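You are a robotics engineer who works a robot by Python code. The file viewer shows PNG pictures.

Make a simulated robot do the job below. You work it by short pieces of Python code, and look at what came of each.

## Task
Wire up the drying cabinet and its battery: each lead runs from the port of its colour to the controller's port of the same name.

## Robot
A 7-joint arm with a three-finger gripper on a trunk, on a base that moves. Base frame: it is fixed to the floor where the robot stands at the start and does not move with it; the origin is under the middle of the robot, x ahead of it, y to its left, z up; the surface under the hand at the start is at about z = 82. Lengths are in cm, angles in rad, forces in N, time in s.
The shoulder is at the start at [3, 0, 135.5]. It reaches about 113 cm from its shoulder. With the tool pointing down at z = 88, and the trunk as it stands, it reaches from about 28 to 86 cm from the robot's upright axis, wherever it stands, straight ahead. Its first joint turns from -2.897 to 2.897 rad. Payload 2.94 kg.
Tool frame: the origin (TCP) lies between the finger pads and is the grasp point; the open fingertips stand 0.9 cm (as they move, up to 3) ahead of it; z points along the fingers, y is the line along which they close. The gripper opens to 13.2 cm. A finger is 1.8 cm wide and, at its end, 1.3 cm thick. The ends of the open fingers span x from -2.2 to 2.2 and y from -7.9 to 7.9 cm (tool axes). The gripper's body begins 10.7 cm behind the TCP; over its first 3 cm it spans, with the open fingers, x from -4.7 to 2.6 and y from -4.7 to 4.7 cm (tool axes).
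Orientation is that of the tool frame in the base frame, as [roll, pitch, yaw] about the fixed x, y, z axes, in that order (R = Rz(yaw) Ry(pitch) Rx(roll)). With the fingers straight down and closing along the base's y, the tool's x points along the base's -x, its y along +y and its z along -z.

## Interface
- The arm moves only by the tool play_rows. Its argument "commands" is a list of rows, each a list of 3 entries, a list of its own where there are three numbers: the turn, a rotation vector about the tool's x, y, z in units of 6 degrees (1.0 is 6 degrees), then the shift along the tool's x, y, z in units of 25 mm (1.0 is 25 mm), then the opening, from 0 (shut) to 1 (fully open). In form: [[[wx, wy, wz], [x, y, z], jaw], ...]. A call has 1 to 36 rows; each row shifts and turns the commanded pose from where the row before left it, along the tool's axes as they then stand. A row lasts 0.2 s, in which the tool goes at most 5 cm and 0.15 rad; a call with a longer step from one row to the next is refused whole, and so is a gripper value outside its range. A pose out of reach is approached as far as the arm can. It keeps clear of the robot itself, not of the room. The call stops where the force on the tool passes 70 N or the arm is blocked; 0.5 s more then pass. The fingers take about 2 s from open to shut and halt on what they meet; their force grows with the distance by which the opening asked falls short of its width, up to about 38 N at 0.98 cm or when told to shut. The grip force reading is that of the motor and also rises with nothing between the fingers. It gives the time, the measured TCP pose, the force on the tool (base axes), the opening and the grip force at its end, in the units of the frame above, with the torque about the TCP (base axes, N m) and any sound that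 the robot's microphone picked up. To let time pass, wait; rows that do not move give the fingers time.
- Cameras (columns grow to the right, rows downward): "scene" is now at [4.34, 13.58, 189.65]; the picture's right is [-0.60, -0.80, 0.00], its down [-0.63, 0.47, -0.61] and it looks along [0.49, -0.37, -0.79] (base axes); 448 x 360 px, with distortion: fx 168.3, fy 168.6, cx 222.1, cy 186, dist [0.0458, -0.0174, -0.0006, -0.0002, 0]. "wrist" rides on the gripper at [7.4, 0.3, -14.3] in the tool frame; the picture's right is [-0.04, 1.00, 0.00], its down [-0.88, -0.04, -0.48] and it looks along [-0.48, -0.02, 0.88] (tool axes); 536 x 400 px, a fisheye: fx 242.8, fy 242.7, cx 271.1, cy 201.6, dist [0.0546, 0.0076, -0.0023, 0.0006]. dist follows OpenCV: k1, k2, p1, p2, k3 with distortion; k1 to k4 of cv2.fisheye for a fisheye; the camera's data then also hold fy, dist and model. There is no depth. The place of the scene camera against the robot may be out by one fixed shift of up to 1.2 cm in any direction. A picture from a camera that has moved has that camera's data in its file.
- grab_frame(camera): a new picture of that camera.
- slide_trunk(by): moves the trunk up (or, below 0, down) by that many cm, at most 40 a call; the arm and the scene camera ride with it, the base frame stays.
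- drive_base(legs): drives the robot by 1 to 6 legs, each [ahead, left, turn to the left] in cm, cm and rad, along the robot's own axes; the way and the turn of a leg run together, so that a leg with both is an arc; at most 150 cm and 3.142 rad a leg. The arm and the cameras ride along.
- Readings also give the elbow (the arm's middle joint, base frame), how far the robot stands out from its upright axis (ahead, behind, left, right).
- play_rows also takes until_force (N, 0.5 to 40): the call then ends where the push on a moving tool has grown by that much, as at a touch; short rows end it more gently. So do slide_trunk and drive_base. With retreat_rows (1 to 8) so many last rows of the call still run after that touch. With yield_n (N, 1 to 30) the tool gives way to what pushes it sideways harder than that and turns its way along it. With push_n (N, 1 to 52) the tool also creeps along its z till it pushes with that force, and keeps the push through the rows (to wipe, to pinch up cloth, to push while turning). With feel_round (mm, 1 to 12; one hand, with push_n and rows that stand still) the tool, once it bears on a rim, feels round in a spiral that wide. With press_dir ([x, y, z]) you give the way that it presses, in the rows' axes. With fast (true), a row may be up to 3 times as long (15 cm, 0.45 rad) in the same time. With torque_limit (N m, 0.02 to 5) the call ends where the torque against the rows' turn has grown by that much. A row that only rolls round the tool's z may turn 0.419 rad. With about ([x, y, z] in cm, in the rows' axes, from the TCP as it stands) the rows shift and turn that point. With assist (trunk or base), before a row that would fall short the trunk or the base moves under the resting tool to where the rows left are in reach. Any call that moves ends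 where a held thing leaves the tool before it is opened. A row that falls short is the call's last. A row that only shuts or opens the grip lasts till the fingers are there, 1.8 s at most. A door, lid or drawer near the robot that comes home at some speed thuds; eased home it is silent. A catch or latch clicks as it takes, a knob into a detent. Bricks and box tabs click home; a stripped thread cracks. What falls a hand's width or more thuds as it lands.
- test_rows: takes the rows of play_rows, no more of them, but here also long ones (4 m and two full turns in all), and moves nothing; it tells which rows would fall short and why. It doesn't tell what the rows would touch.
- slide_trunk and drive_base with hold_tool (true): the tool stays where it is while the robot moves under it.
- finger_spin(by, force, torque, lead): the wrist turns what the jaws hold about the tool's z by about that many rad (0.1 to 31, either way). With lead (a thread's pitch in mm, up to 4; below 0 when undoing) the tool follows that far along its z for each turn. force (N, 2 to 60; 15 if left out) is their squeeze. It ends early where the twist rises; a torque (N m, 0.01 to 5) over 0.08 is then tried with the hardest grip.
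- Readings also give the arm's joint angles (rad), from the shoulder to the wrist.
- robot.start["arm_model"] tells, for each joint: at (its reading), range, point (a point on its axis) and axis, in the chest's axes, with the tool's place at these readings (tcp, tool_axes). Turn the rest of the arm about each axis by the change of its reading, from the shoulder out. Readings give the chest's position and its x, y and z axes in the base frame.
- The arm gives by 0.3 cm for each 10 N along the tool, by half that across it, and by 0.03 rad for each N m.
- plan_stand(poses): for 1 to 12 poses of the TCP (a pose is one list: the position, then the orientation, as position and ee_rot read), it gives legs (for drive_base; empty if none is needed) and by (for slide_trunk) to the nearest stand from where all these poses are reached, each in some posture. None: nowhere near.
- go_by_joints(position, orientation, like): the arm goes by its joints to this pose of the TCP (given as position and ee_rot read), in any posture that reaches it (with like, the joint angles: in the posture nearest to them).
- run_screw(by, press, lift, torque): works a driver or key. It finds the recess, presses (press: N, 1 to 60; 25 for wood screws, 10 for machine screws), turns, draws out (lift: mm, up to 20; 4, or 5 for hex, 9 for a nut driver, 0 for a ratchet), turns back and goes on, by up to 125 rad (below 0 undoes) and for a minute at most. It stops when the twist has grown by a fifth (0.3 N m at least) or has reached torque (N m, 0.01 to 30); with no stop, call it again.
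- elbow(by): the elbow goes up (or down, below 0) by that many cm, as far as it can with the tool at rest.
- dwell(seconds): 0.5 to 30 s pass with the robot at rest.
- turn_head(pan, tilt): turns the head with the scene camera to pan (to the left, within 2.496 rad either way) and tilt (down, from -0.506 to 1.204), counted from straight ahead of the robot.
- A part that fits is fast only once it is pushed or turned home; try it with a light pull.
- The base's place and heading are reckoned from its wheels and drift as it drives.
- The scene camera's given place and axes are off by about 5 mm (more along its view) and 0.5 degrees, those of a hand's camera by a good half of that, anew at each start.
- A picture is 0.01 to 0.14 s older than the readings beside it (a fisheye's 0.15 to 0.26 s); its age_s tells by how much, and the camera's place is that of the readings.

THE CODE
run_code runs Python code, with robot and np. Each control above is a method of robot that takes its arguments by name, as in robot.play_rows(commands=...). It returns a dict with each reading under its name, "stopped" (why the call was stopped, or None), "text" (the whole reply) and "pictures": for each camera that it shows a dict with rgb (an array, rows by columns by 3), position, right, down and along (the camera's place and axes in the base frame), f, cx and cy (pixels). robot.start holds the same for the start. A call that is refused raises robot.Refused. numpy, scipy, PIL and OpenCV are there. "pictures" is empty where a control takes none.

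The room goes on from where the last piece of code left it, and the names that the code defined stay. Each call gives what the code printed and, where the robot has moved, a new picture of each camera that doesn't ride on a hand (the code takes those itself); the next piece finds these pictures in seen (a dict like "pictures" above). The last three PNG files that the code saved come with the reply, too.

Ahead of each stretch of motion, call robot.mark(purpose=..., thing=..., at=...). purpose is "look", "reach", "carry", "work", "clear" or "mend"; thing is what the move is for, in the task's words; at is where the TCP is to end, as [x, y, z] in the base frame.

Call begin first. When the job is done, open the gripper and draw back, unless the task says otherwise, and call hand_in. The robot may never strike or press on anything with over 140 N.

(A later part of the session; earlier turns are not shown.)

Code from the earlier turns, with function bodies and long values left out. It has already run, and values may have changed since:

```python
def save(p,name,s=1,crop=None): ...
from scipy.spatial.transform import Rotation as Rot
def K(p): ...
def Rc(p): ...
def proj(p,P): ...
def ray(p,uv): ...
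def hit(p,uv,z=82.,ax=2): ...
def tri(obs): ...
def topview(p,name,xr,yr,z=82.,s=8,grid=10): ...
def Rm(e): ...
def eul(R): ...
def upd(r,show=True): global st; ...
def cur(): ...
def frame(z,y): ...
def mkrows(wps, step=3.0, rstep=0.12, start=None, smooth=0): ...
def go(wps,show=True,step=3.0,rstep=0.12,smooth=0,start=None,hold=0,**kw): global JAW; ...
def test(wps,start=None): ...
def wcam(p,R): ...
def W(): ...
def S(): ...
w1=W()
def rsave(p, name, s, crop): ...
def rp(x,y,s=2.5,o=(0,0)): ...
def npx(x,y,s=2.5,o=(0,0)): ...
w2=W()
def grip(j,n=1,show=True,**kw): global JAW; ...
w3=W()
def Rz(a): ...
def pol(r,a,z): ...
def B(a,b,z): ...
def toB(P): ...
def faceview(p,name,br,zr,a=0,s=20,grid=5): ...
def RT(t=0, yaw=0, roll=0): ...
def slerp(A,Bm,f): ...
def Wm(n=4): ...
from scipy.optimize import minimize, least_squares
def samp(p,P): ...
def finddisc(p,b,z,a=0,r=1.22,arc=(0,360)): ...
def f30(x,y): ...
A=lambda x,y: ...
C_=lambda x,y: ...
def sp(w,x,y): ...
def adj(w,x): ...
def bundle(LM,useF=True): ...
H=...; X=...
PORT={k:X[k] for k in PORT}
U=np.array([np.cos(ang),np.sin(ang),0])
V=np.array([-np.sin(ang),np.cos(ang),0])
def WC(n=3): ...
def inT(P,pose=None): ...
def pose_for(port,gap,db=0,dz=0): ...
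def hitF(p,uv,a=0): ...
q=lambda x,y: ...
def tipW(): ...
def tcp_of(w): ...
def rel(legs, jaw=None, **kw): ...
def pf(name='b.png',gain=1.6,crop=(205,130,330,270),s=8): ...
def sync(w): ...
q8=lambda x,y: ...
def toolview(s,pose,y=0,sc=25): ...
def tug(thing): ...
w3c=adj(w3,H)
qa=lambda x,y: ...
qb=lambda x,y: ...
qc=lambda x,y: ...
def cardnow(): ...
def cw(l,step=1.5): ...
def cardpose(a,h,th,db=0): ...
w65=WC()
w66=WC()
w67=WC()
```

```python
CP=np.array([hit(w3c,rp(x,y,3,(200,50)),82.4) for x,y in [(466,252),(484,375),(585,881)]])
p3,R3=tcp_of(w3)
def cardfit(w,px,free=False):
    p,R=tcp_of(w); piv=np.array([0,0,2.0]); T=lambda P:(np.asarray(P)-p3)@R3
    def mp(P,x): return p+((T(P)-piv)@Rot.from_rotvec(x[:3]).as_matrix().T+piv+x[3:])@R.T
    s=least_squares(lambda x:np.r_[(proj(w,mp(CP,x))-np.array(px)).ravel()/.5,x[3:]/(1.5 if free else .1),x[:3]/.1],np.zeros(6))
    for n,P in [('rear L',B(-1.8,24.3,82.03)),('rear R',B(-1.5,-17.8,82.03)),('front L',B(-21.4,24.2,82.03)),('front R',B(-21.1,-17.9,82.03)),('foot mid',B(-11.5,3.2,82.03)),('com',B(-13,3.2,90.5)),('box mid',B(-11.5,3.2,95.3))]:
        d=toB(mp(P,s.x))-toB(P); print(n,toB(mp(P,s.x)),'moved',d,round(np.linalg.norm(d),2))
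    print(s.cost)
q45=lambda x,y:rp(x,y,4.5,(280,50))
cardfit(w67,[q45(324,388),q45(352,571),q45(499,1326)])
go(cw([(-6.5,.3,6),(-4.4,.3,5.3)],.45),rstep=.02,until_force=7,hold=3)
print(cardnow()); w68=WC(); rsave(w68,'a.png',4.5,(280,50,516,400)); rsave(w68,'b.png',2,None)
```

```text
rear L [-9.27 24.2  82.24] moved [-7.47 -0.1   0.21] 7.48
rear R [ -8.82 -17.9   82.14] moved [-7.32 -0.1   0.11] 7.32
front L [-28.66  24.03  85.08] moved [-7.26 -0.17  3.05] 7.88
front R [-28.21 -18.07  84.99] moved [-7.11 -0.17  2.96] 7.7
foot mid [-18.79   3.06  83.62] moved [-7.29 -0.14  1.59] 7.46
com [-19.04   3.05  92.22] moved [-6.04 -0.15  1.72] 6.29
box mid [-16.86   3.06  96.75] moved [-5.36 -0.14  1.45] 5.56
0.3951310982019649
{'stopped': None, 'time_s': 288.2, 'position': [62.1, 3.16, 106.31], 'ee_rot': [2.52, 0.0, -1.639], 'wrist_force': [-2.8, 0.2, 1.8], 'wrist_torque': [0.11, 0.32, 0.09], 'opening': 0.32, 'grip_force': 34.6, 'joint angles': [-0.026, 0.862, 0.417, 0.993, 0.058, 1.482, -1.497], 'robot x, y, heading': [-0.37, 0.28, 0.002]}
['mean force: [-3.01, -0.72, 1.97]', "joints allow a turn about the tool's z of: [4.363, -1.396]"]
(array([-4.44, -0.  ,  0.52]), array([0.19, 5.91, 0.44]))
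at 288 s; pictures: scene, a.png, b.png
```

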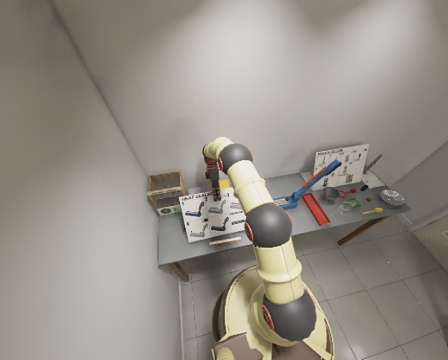

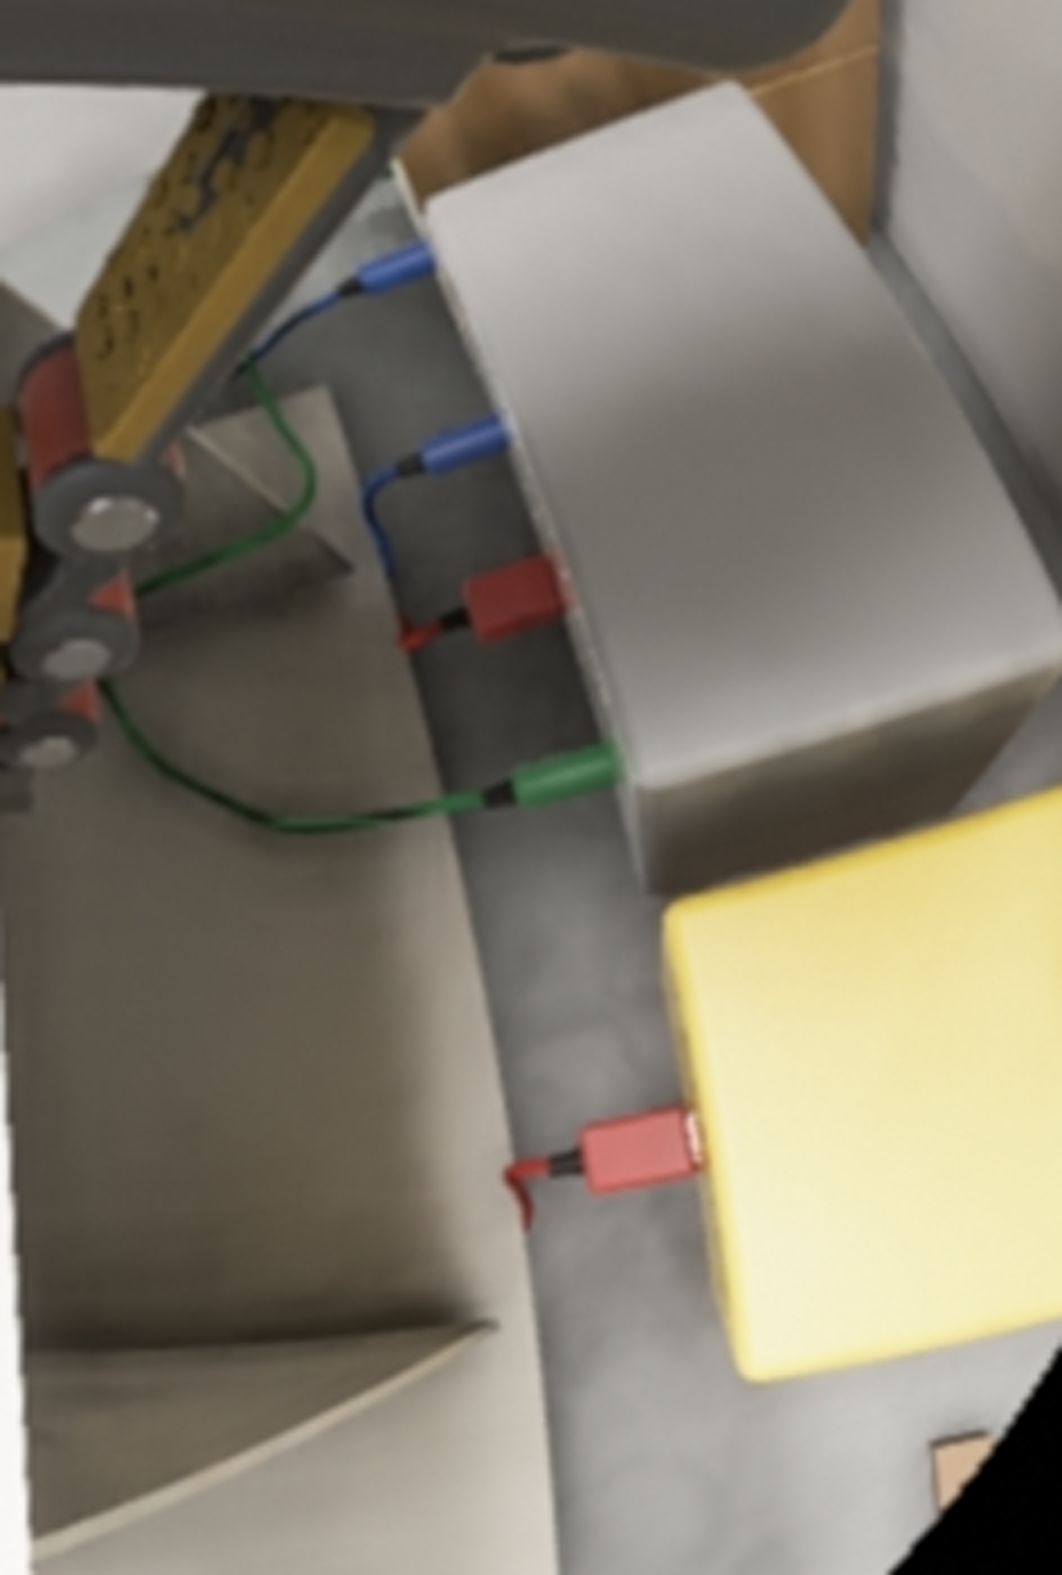

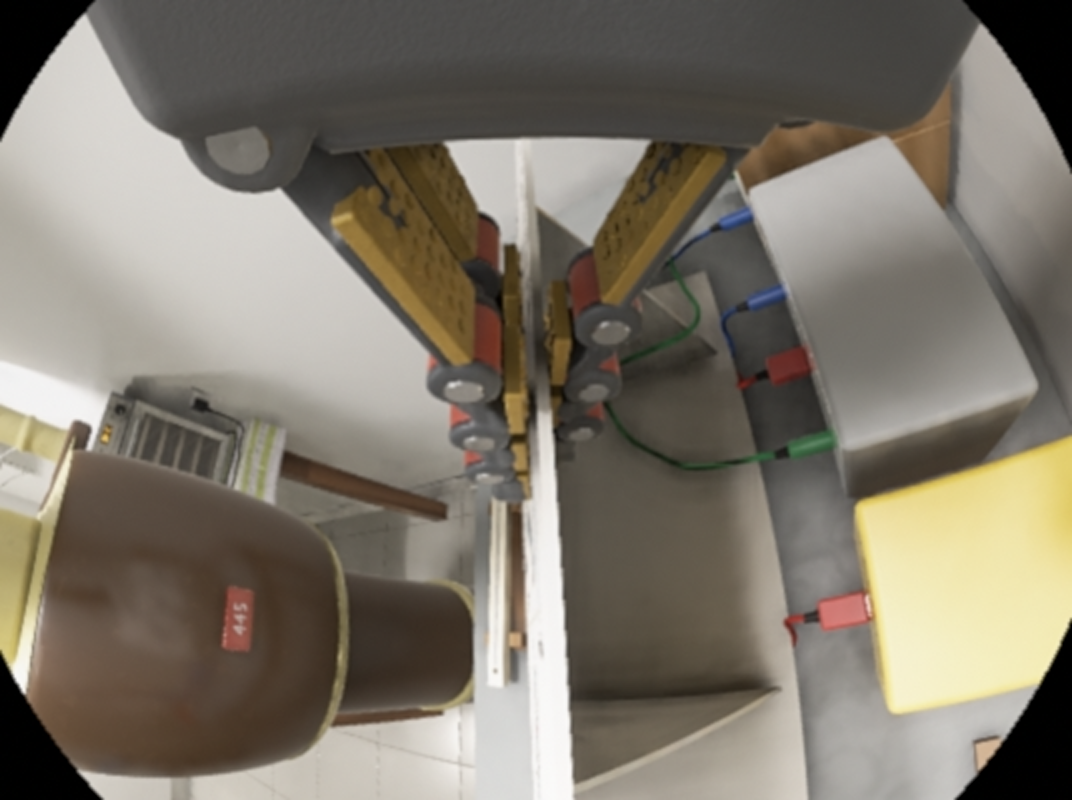

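```python
cardfit(w68,[q45(328,386),q45(354,571),q45(497,1325)])
ROLL=0.5
go(cw([(-4.5,.55,3),(-4.5,.6,-1.5),(-4.5,.6,-3)],.3),rstep=.012,until_force=4,hold=3)
print(cardnow()); w69=WC(); rsave(w69,'a.png',4.5,(280,50,516,400)); rsave(w69,'b.png',2,None)
```

```text
rear L [-5.32 24.25 82.48] moved [-3.52 -0.05  0.45] 3.54
rear R [ -4.75 -17.85  82.26] moved [-3.25 -0.05  0.23] 3.26
front L [-24.76  24.01  84.97] moved [-3.36 -0.19  2.94] 4.46
front R [-24.19 -18.09  84.74] moved [-3.09 -0.19  2.71] 4.11
foot mid [-14.8    3.08  83.62] moved [-3.3  -0.12  1.59] 3.67
com [-15.22   3.04  92.21] moved [-2.22 -0.16  1.71] 2.8
box mid [-13.12   3.03  96.78] moved [-1.62 -0.17  1.48] 2.2
0.20731728159978566
{'stopped': "stopped in row 10: the force on the tool changed by as much as was asked; the commanded pose now lies on the row's line, as far along as the tool got", 'time_s': 290.8, 'position': [59.74, 3.32, 105.81], 'ee_rot': [2.618, 0.006, -1.649], 'wrist_force': [-2.4, -1.6, 1.6], 'wrist_torque': [-0.06, 0.1, 0.05], 'opening': 0.32, 'grip_force': 35.1, 'joint angles': [-0.03, 0.723, 0.499, 1.133, 0.061, 1.304, -1.496], 'robot x, y, heading': [-0.37, 0.28, 0.002]}
["joints allow a turn about the tool's z of: [4.363, -1.396]", "stopped in row 10: the force on the tool changed by as much as was asked; the commanded pose now lies on the row's line, as far along as the tool got"]
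(array([-4.5 ,  0.07,  0.53]), array([ 0.63,  0.29, -0.11]))
at 291 s; pictures: scene, a.png, b.png
```

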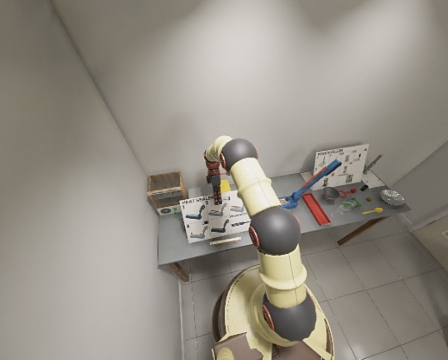

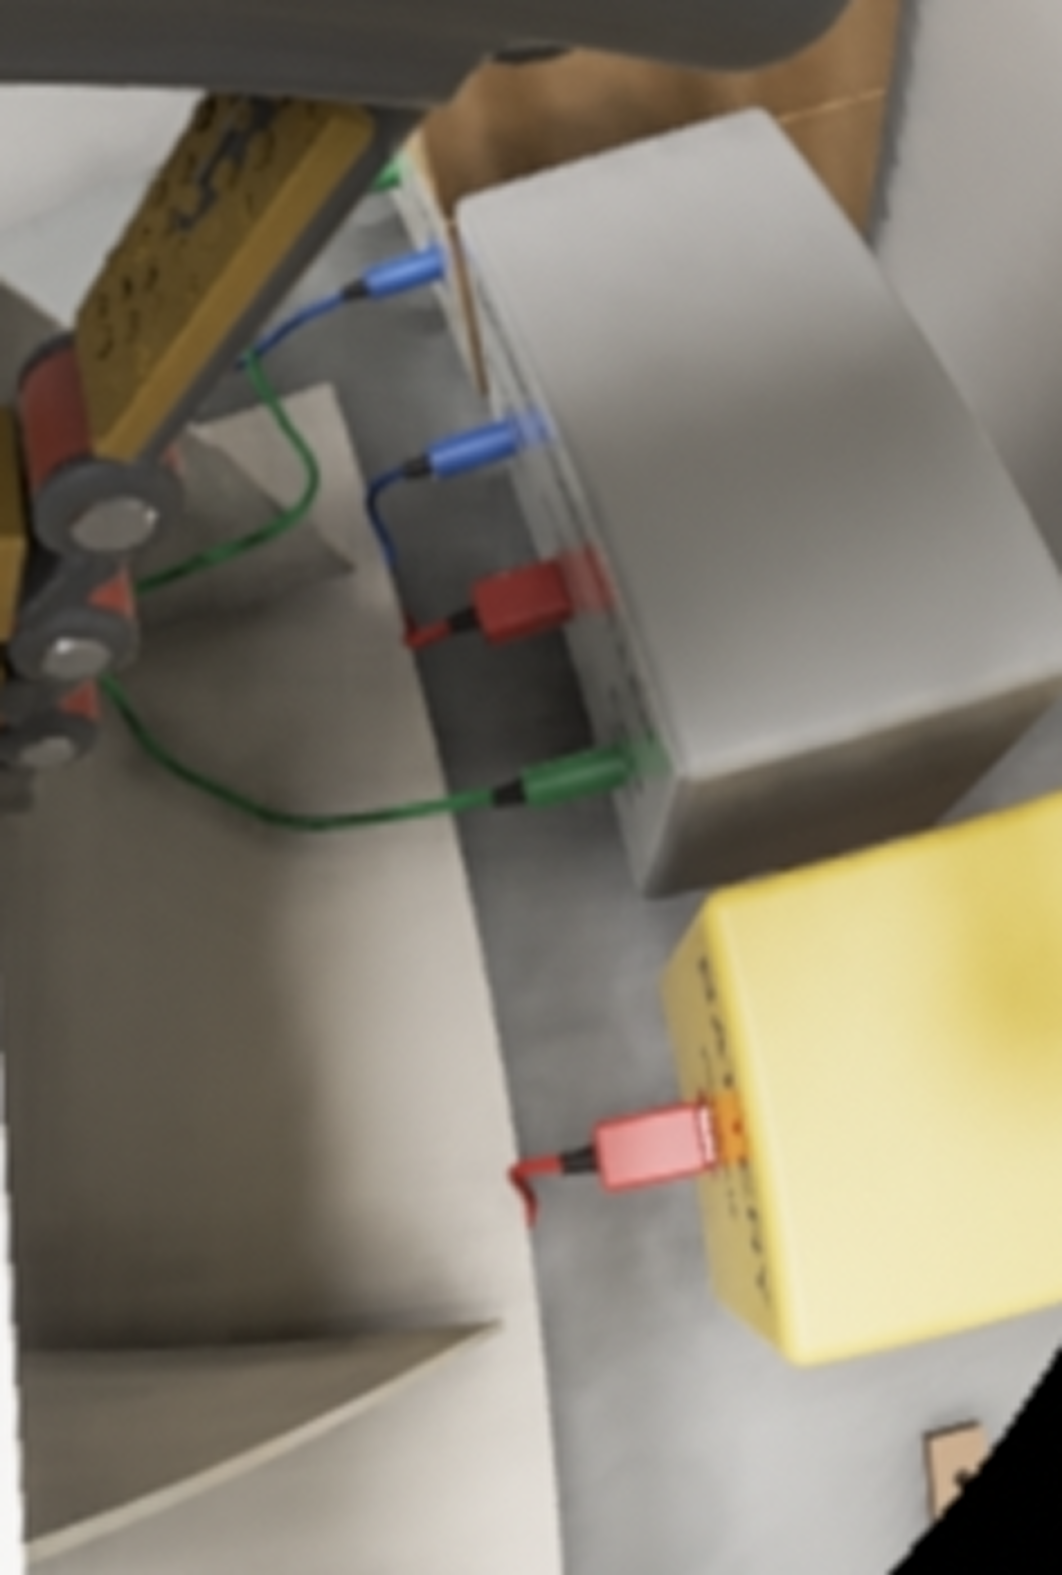

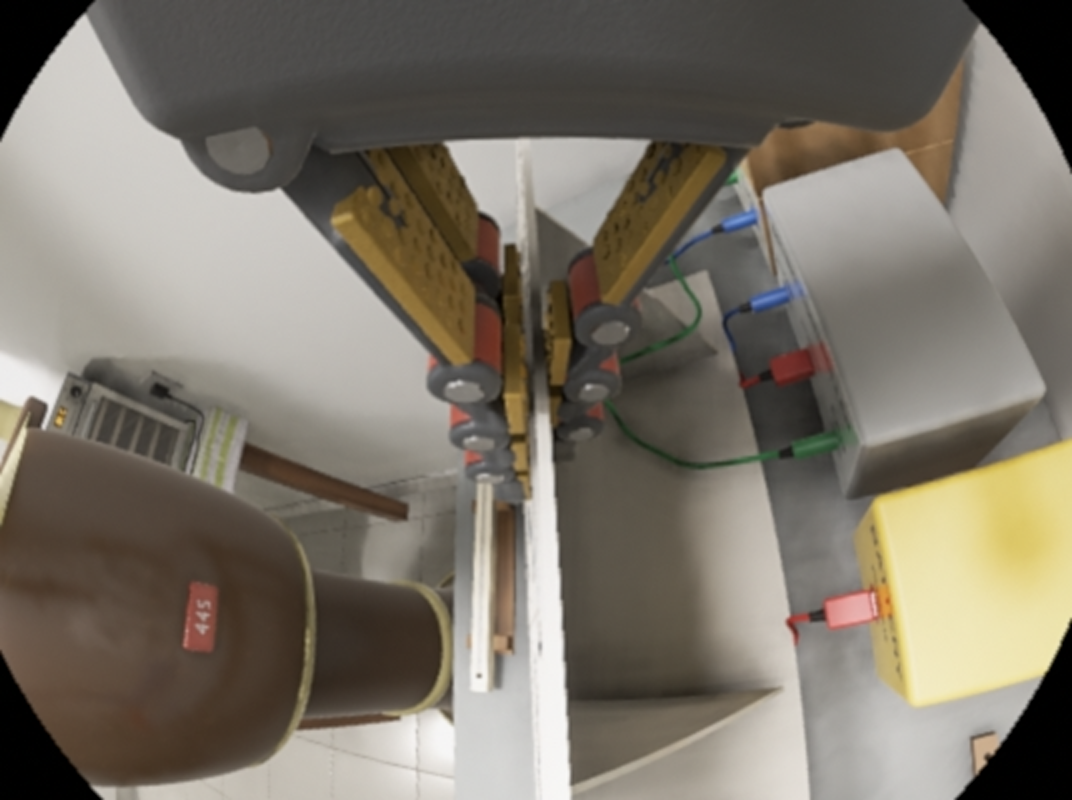

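```python
cardfit(w69,[q45(332,383),q45(356,571),q45(503,1324)])
ROLL=0.5
go(cw([(-4.6,.75,-1.5),(-4.7,.85,-2.8)],.3),rstep=.012,until_force=7,hold=3); print(cardnow())
robot.mark(purpose='clear',thing='card',at=(cur()[0]-cur()[1][:,2]*10).tolist())
grip(0.12,2,False); grip(0.28,2,False); upd(robot.dwell(seconds=1.5))
w70=WC(); rsave(w70,'a.png',4.5,(280,50,516,400)); rsave(w70,'b.png',2,None)
```

```text
rear L [-5.06 24.36 82.43] moved [-3.26  0.06  0.4 ] 3.29
rear R [ -4.82 -17.74  82.02] moved [-3.32  0.06 -0.01] 3.32
front L [-24.66  24.28  82.94] moved [-3.26  0.08  0.91] 3.38
front R [-24.42 -17.82  82.52] moved [-3.32  0.08  0.49] 3.35
foot mid [-14.79   3.27  82.48] moved [-3.29  0.07  0.45] 3.32
com [-16.07   3.19  90.98] moved [-3.07 -0.01  0.48] 3.11
box mid [-14.45   3.14  95.74] moved [-2.95 -0.06  0.44] 2.98
0.9552393827881399
{'stopped': None, 'time_s': 292.8, 'position': [58.39, 3.27, 105.78], 'ee_rot': [2.676, 0.002, -1.651], 'wrist_force': [0.4, -4.0, 4.9], 'wrist_torque': [0.14, 0.18, 0.01], 'opening': 0.32, 'grip_force': 35.9, 'joint angles': [-0.033, 0.641, 0.543, 1.213, 0.058, 1.204, -1.491], 'robot x, y, heading': [-0.37, 0.28, 0.002]}
['mean force: [0.32, -3.46, 3.97]', "joints allow a turn about the tool's z of: [4.363, -1.396]"]
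(array([-4.51, -0.19,  0.91]), array([ 0.43, -3.03, -0.22]))
{'stopped': None, 'time_s': 297.4, 'position': [58.4, 3.32, 105.86], 'ee_rot': [2.675, -0.004, -1.65], 'wrist_force': [0.2, 0.3, 0.3], 'wrist_torque': [0.0, 0.02, 0.0], 'opening': 3.68, 'grip_force': 0.1, 'joint angles': [-0.035, 0.641, 0.543, 1.213, 0.054, 1.206, -1.487], 'robot x, y, heading': [-0.37, 0.28, 0.002]}
['mean force: [0.06, 0.09, 0.05]']
at 297 s; pictures: scene, a.png, b.png
```

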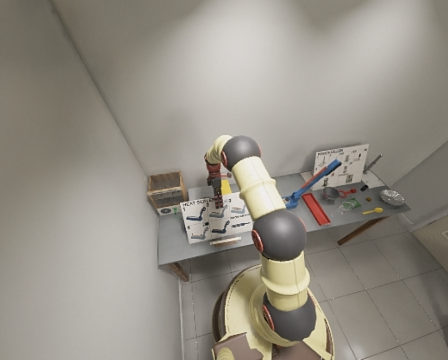

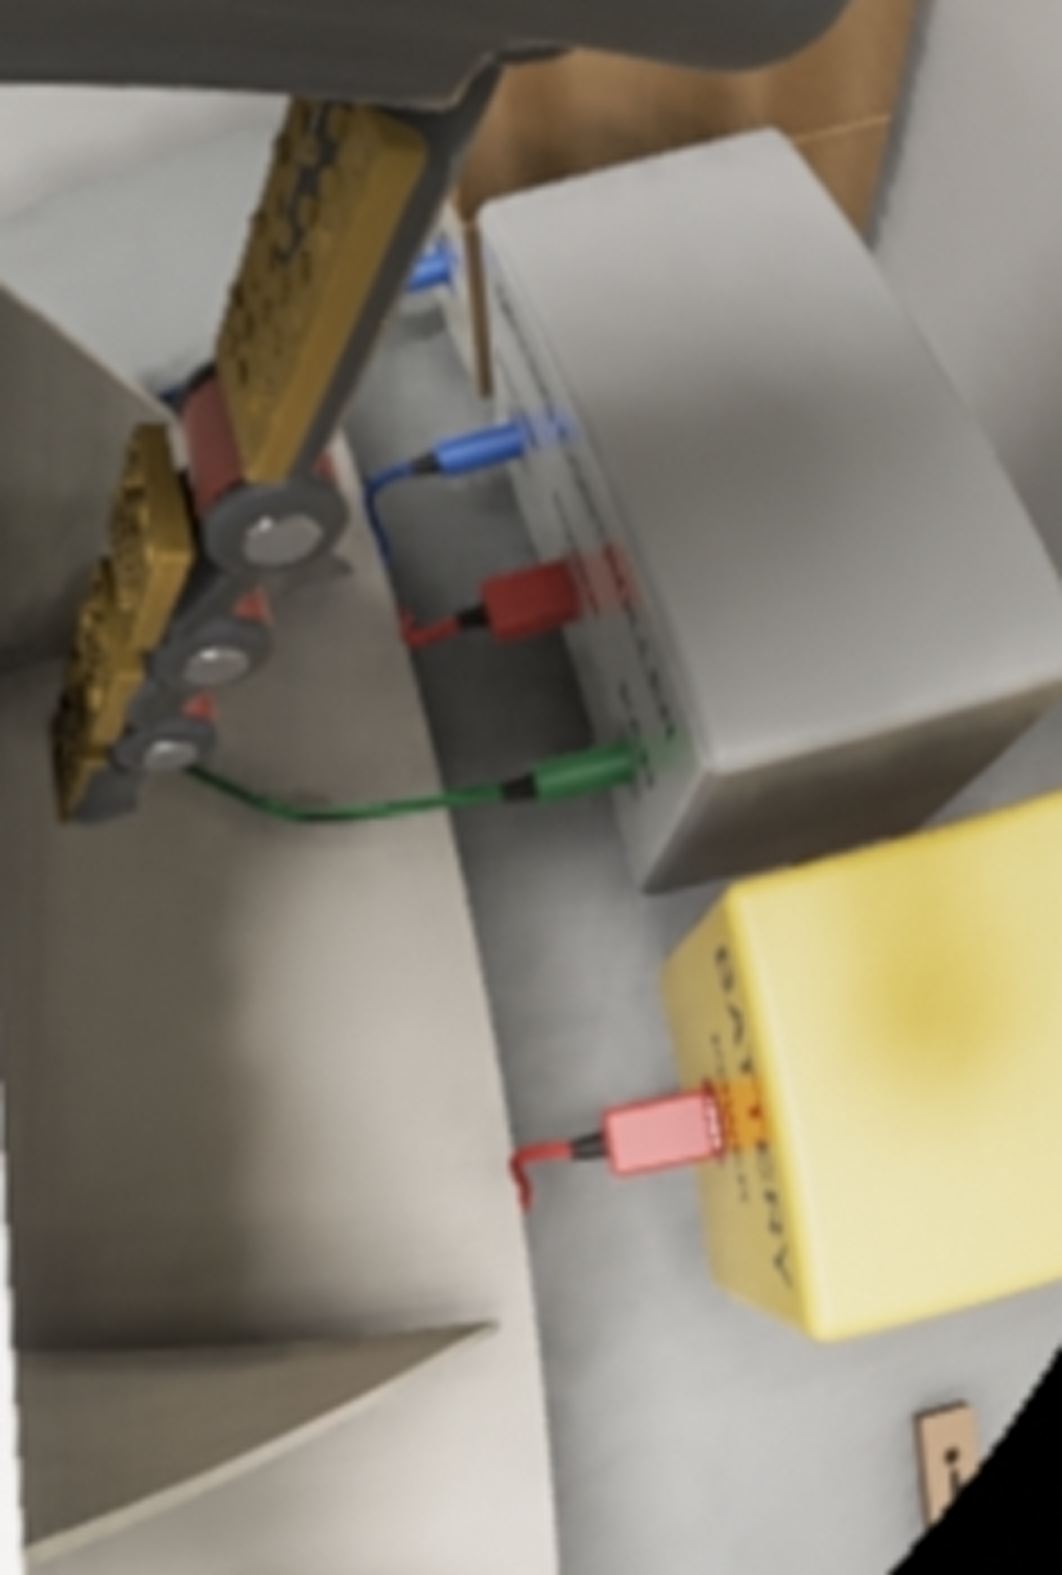

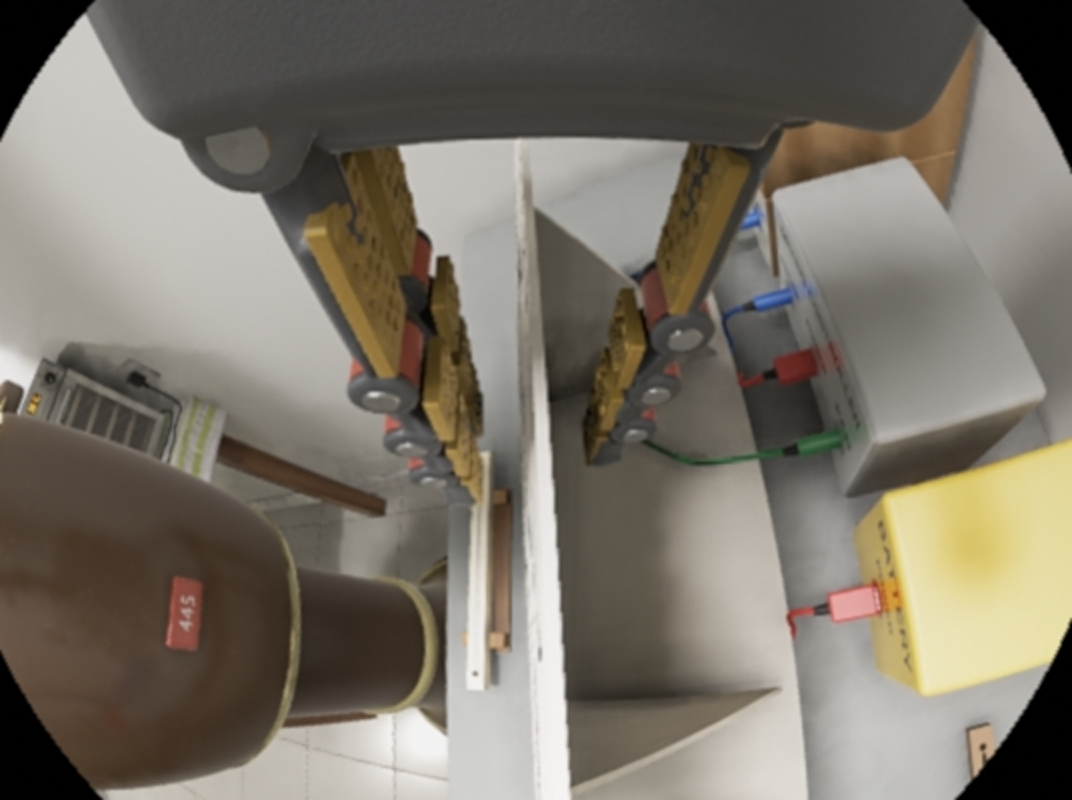

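```python
p,R=cur()
robot.mark(purpose='clear',thing='card',at=(p-R[:,2]*12).tolist())
go([(p-R[:,2]*12,R,0.35,2.0)],hold=1)
w71=WC(); sync(w71); rsave(w71,'a.png',2.5,None); rsave(w71,'b.png',5,(230,60,450,400))
```

```text
{'stopped': None, 'time_s': 299.1, 'position': [63.78, 3.14, 116.45], 'ee_rot': [2.684, 0.003, -1.651], 'wrist_force': [1.1, 0.4, -0.8], 'wrist_torque': [0.02, 0.01, 0.03], 'opening': 4.61, 'grip_force': 0.0, 'joint angles': [-0.026, 0.644, 0.414, 1.101, 0.051, 1.429, -1.484], 'robot x, y, heading': [-0.37, 0.28, 0.002]}
["joints allow a turn about the tool's z of: [4.363, -1.396]"]
at 299 s; pictures: scene, a.png, b.png
```

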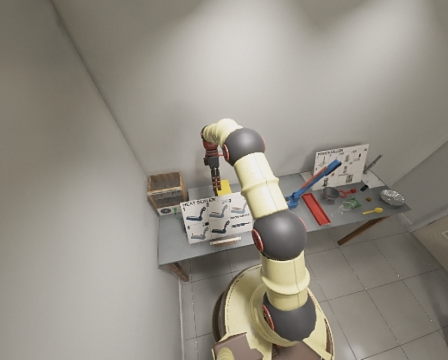

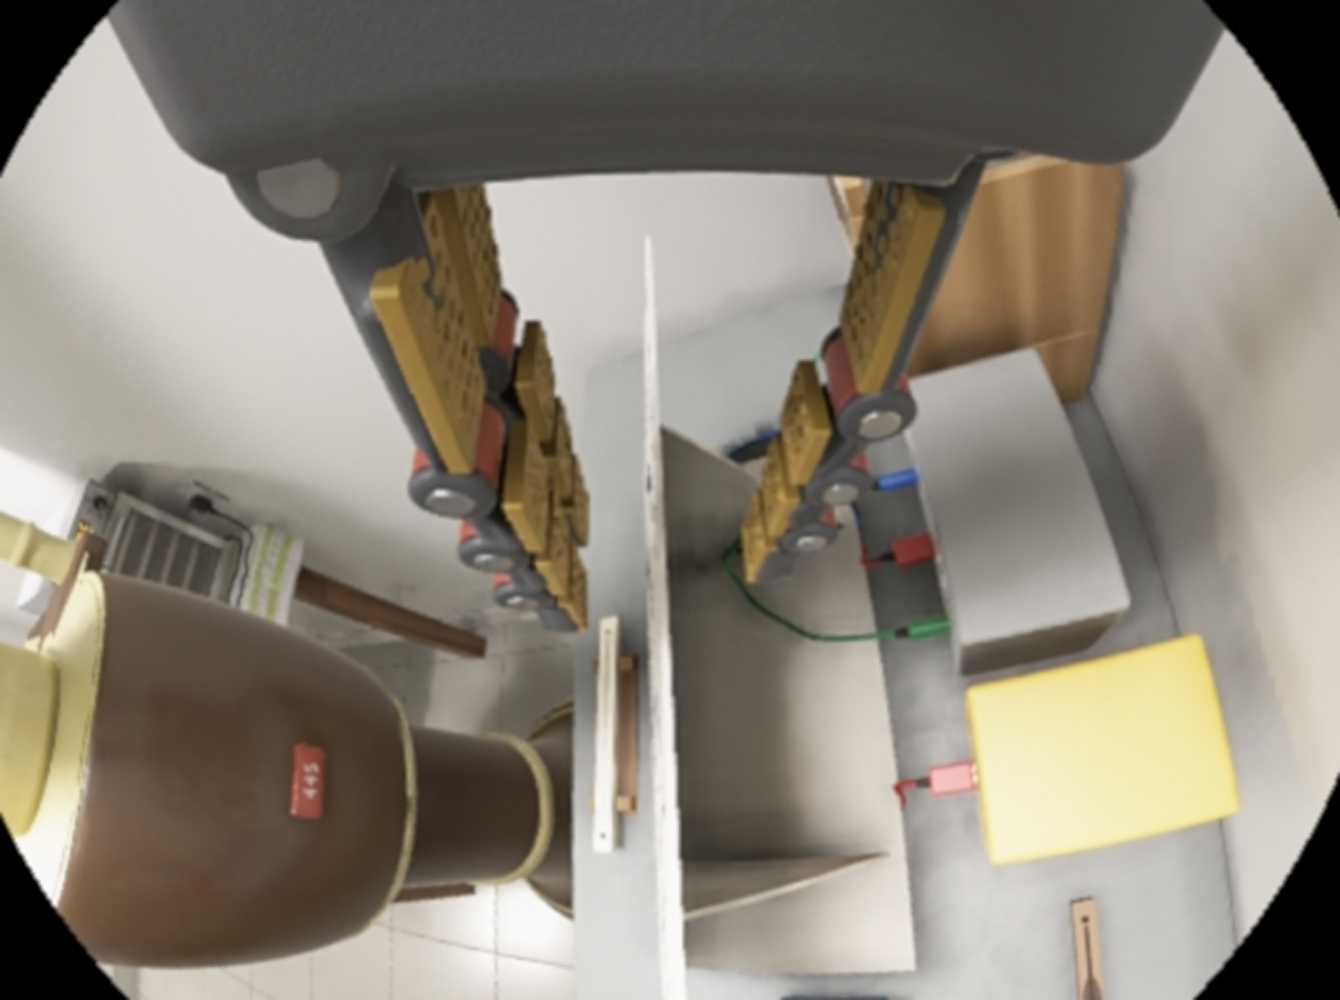

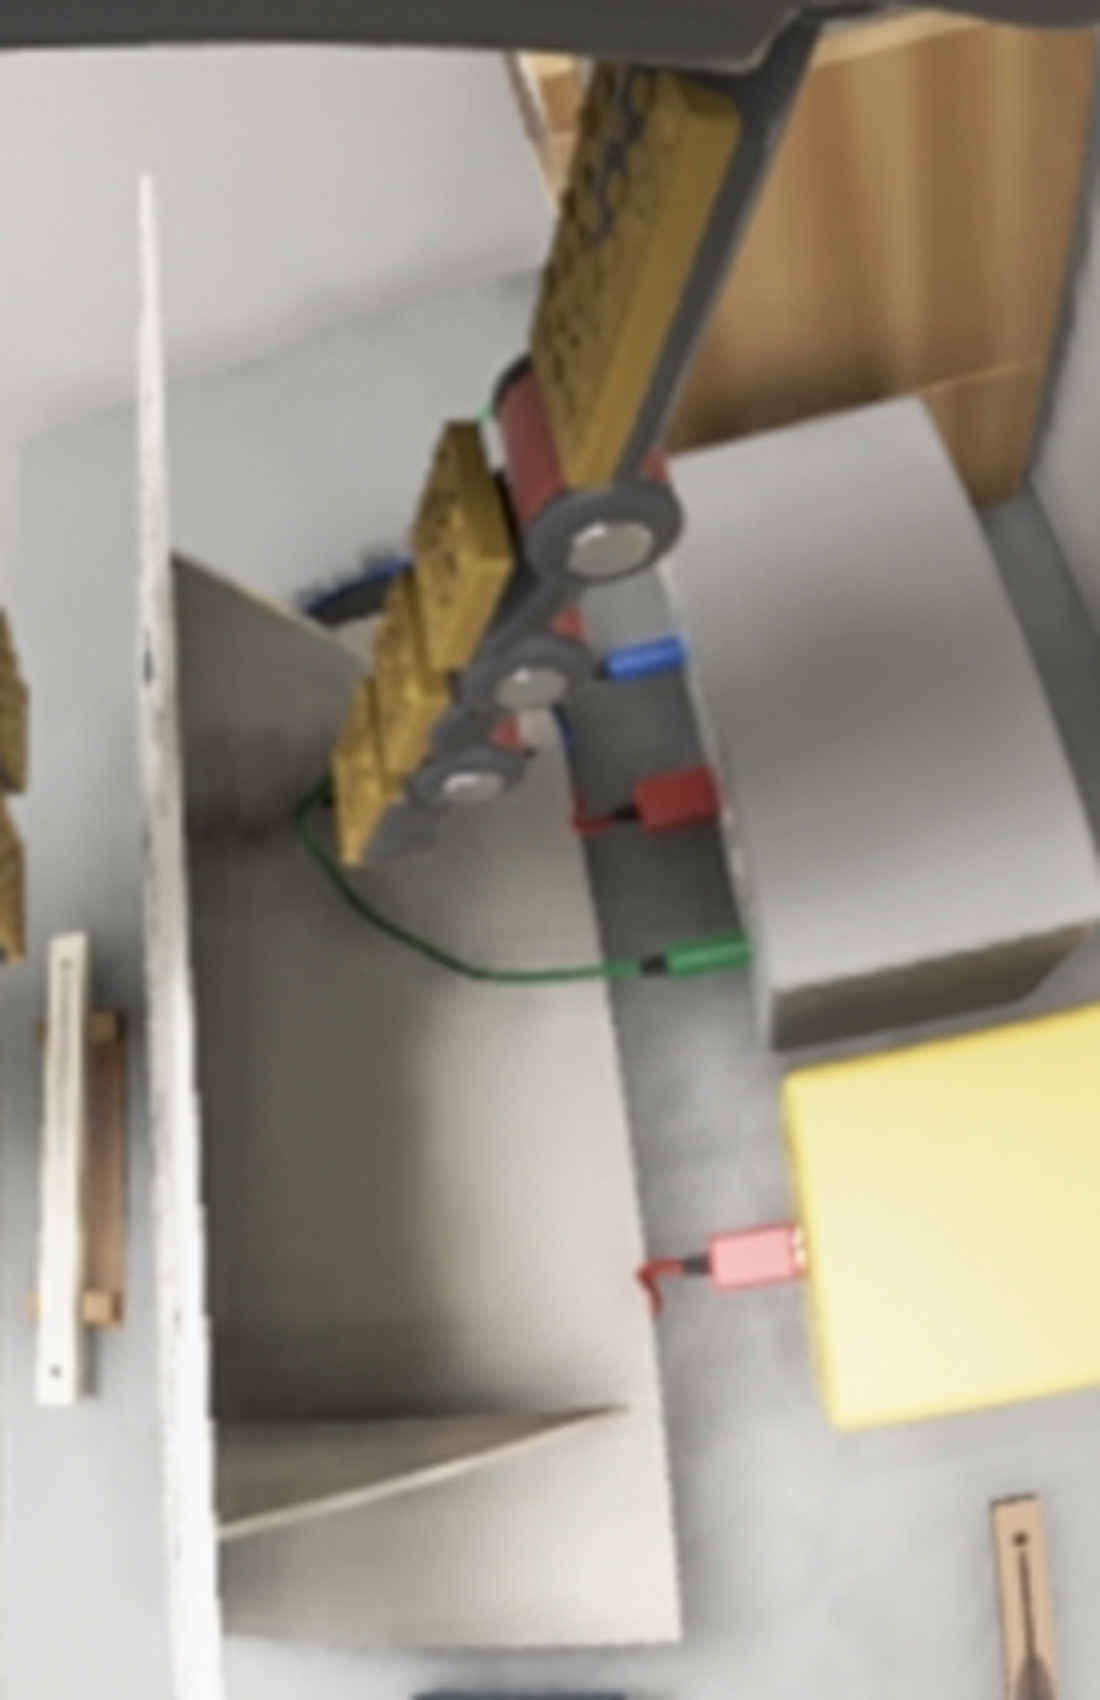

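```python
w2c=adj(w2,H); w1c=adj(w1,H)
def onray(w,uv,P): v=ray(w,uv); return w['position']+v*((P-w['position'])@v)
PT={'ctl':onray(w2c,rp(656,217),X['ctl']),'frr':onray(w2c,rp(937,968),X['frr']),'gR':onray(w2c,rp(911,850),X['gus']),'gL':CP[1],'gR3':CP[2]}
PT['gtop']=tri([(w2c,rp(671,408)),(w3c,rp(530,199,2))])[0]; print(toB(PT['gtop']))
OB=[(w71,'ctl',rp(648,238)),(w71,'frr',rp(916,970)),(w71,'gR',rp(890,854)),(w71,'gtop',rp(661,424)),(w70,'gtop',rp(533,205,2)),(w70,'gR3',q45(498,1324)),(w70,'gL',q45(352,572))]
c0=B(-11.5,3.2,82.03)
mp=lambda P,x:c0+Rot.from_rotvec(x[:3]).apply(P-c0)+x[3:]
s=least_squares(lambda x:np.concatenate([proj(w,mp(PT[k],x))-np.array(u) for w,k,u in OB]),np.r_[0,0,0,-3,0,0.])
print(np.degrees(s.x[:3]),s.fun)
for n,P in [('rear L',B(-1.8,24.3,82.03)),('rear R',B(-1.5,-17.8,82.03)),('front L',B(-21.4,24.2,82.03)),('front R',B(-21.1,-17.9,82.03)),('foot mid',c0),('com',B(-13,3.2,90.5)),('box mid',B(-11.5,3.2,95.3)),('top',B(-6,3.2,108.6))]:
    d=toB(mp(P,s.x))-toB(P); print(n,d,round(np.linalg.norm(d),2))
print('strip hole',toB(hit(w2c,rp(583,835),84)),toB(hit(w71,rp(602,835),84)))
```

```text
[ -8.75  15.3  103.34]
[-0.23 -2.12  0.11] [-1.62 -0.    0.13  0.71 -0.23  0.09 -0.24 -0.38  1.76  0.21 -0.39 -0.24 -0.12 -0.29]
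rear L [-3.47 -0.28  0.55] 3.52
rear R [-3.38 -0.28  0.59] 3.45
front L [-3.45 -0.31 -0.18] 3.47
front R [-3.37 -0.31 -0.14] 3.39
foot mid [-3.42 -0.3   0.2 ] 3.44
com [-3.73 -0.29  0.14] 3.75
box mid [-3.91 -0.29  0.19] 3.93
top [-4.41 -0.26  0.39] 4.44
strip hole [-28.63  -7.37  84.  ] [-28.67  -7.33  84.  ]
at 299 s; pictures: none, as the robot has not moved
```

```python
p,R=cur()
robot.mark(purpose='clear',thing='card and leads',at=[58,2,124])
go([([58,2,124],Rot.from_rotvec(-V*np.radians(14)).as_matrix()@R,1.0,1.6)],hold=3)
w72=WC(); rsave(w72,'a.png',2.5,None); rsave(w72,'b.png',7,(260,130,400,360))
ims=[S() for i in range(3)]; s12=dict(ims[0]); s12['rgb']=np.mean([i['rgb'] for i in ims],0).astype(np.uint8); save(s12,'c.png',5,(135,120,420,280))
# where the tails of seated plugs should show
for k,L in [('cFAN',2.9),('cPROBE',2.9),('PROBE',2.9),('POWER',2.65),('FAN',2.9),('bPOWER',2.65)]:
    u=proj(w72,PORT[k]-U*L); print(k,round((535-u[0]-260+.5)*7),round((399-u[1]-130+.5)*7))
for k in ('gR','frr','ctl'):
    u=proj(w72,mp(PT[k],s.x)); print(k,(535-u[0]+.5)*2.5,(399-u[1]+.5)*2.5)
```

```text
{'stopped': None, 'time_s': 301.5, 'position': [58.06, 1.88, 124.04], 'ee_rot': [2.928, -0.005, -1.654], 'wrist_force': [0.3, 0.2, -0.1], 'wrist_torque': [0.01, -0.01, -0.02], 'opening': 13.14, 'grip_force': 0.0, 'joint angles': [-0.024, 0.243, 0.506, 1.421, 0.019, 1.182, -1.473], 'robot x, y, heading': [-0.37, 0.28, 0.002]}
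['mean force: [-0.07, 0.11, 0.21]', "joints allow a turn about the tool's z of: [4.363, -1.396]"]
cFAN 482 197
cPROBE 509 325
PROBE 551 543
POWER 588 709
FAN 609 893
bPOWER 662 1233
gR 843.6173742325277 826.6546566516217
frr 864.1658791090811 922.466785079119
ctl 726.4688860822453 293.8726051330204
at 301 s; pictures: scene, a.png, b.png, c.png
```

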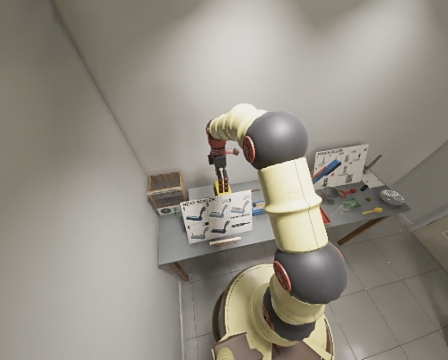

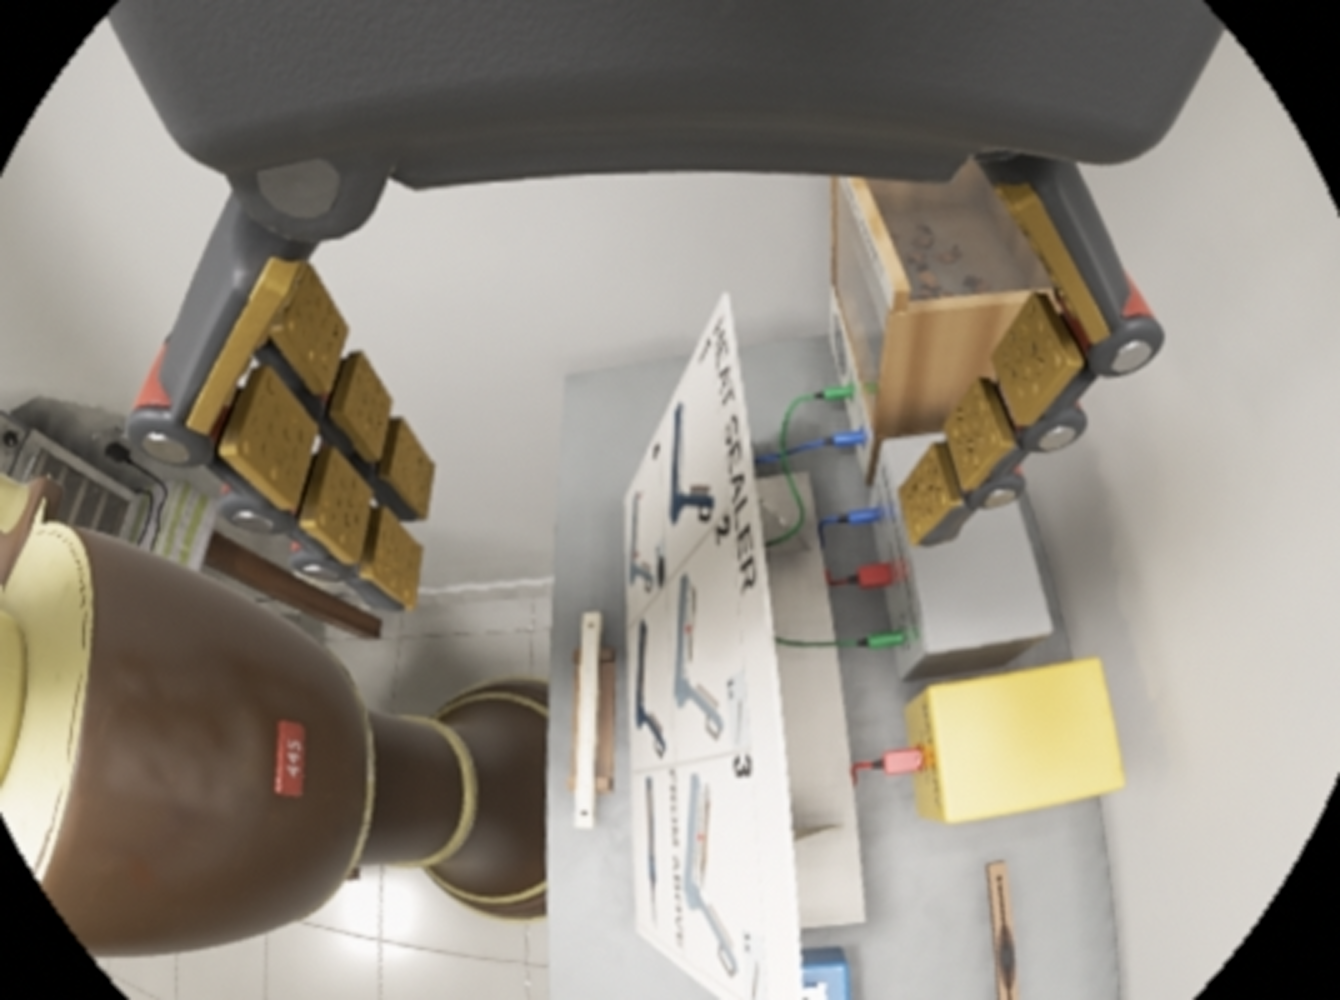

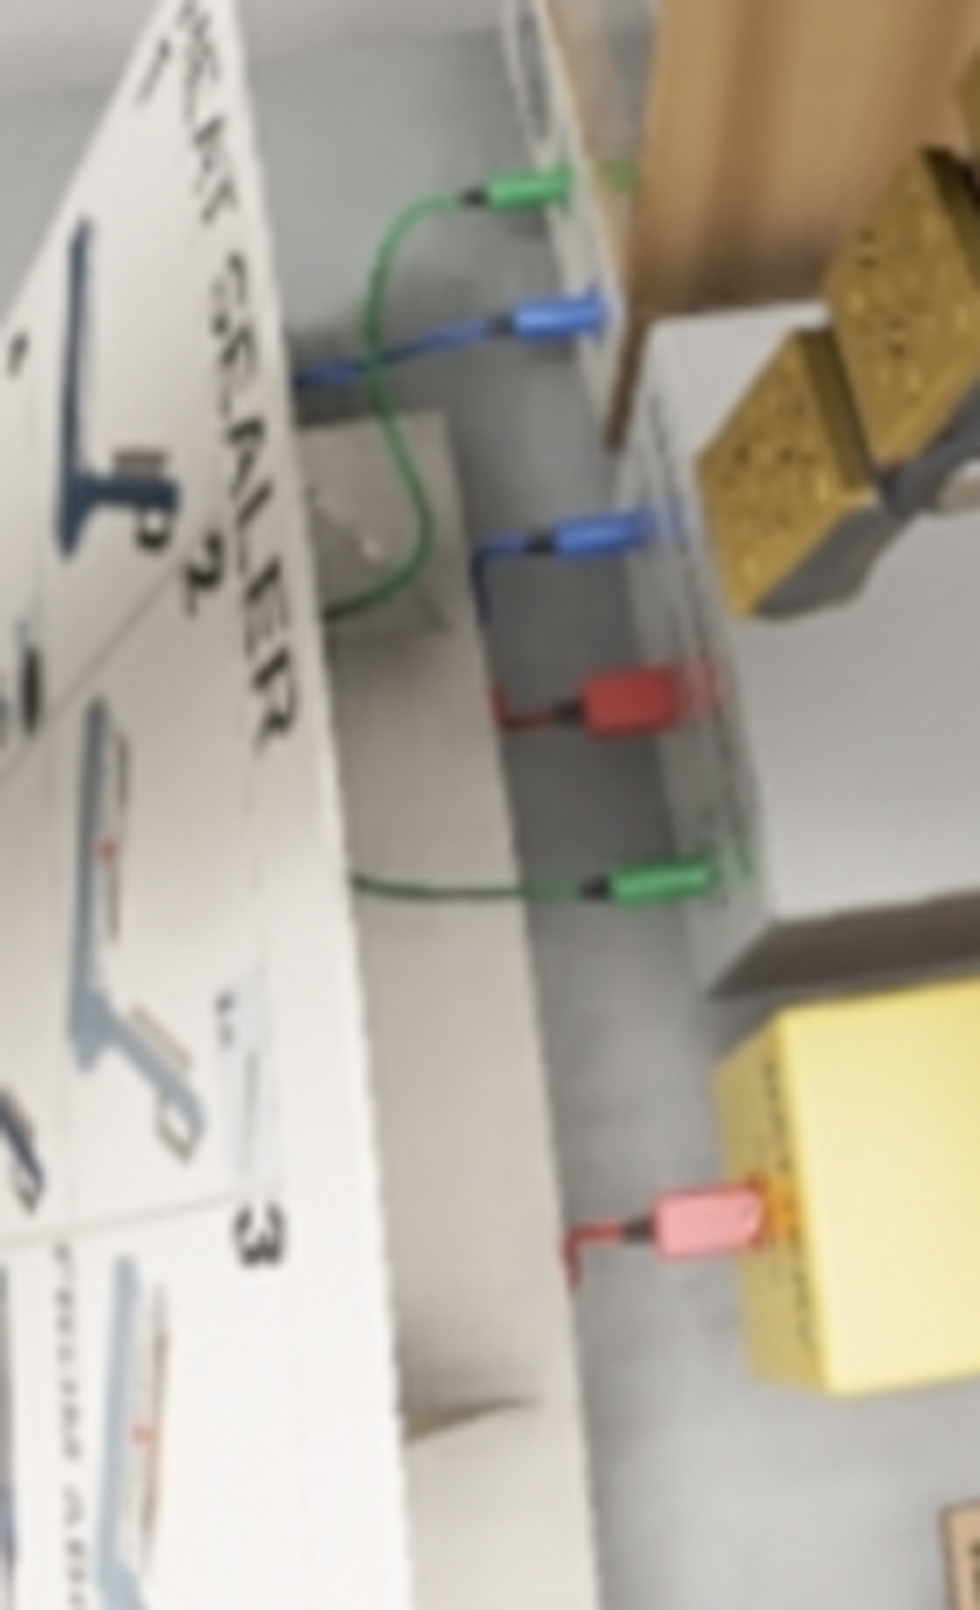

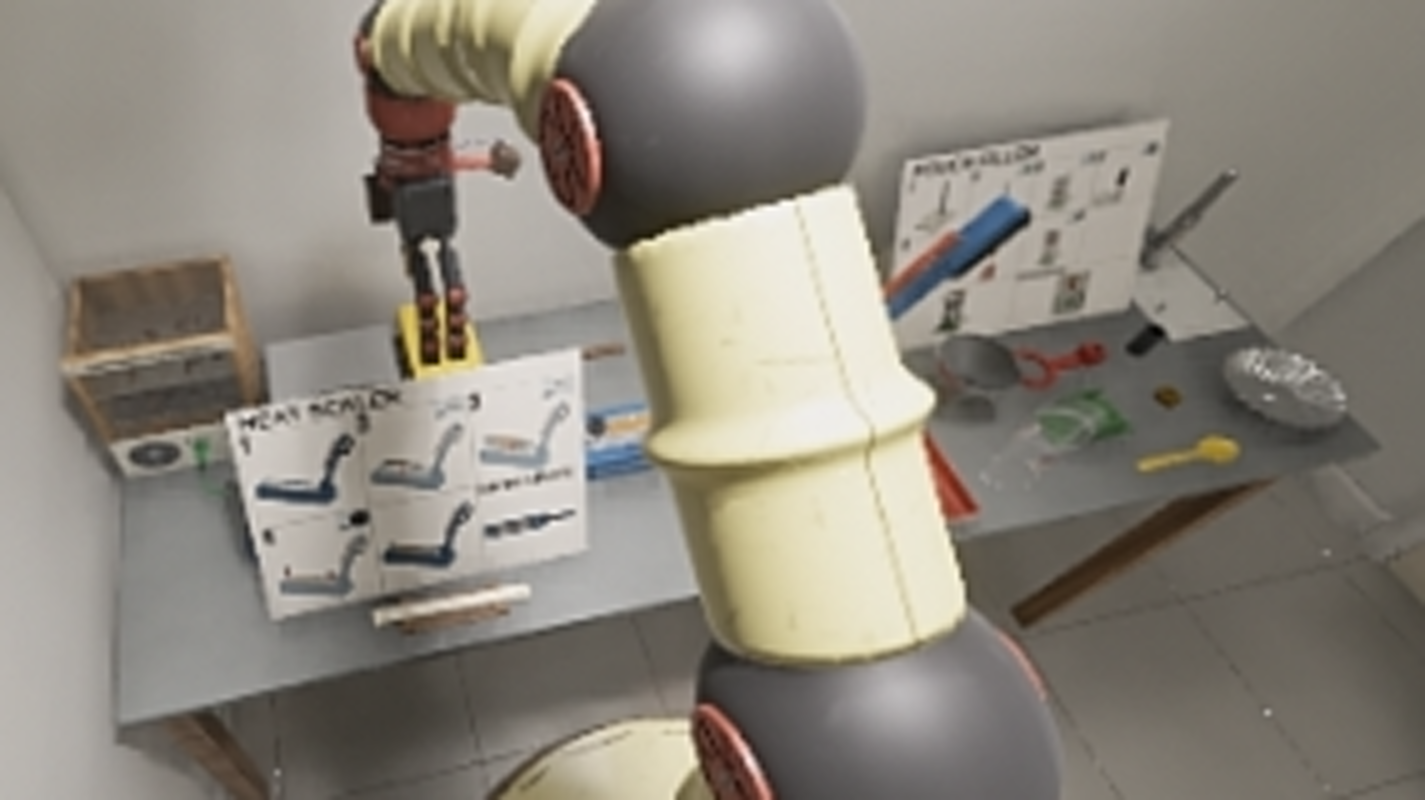

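Request:
hand_in()

```text
Handed in.
```

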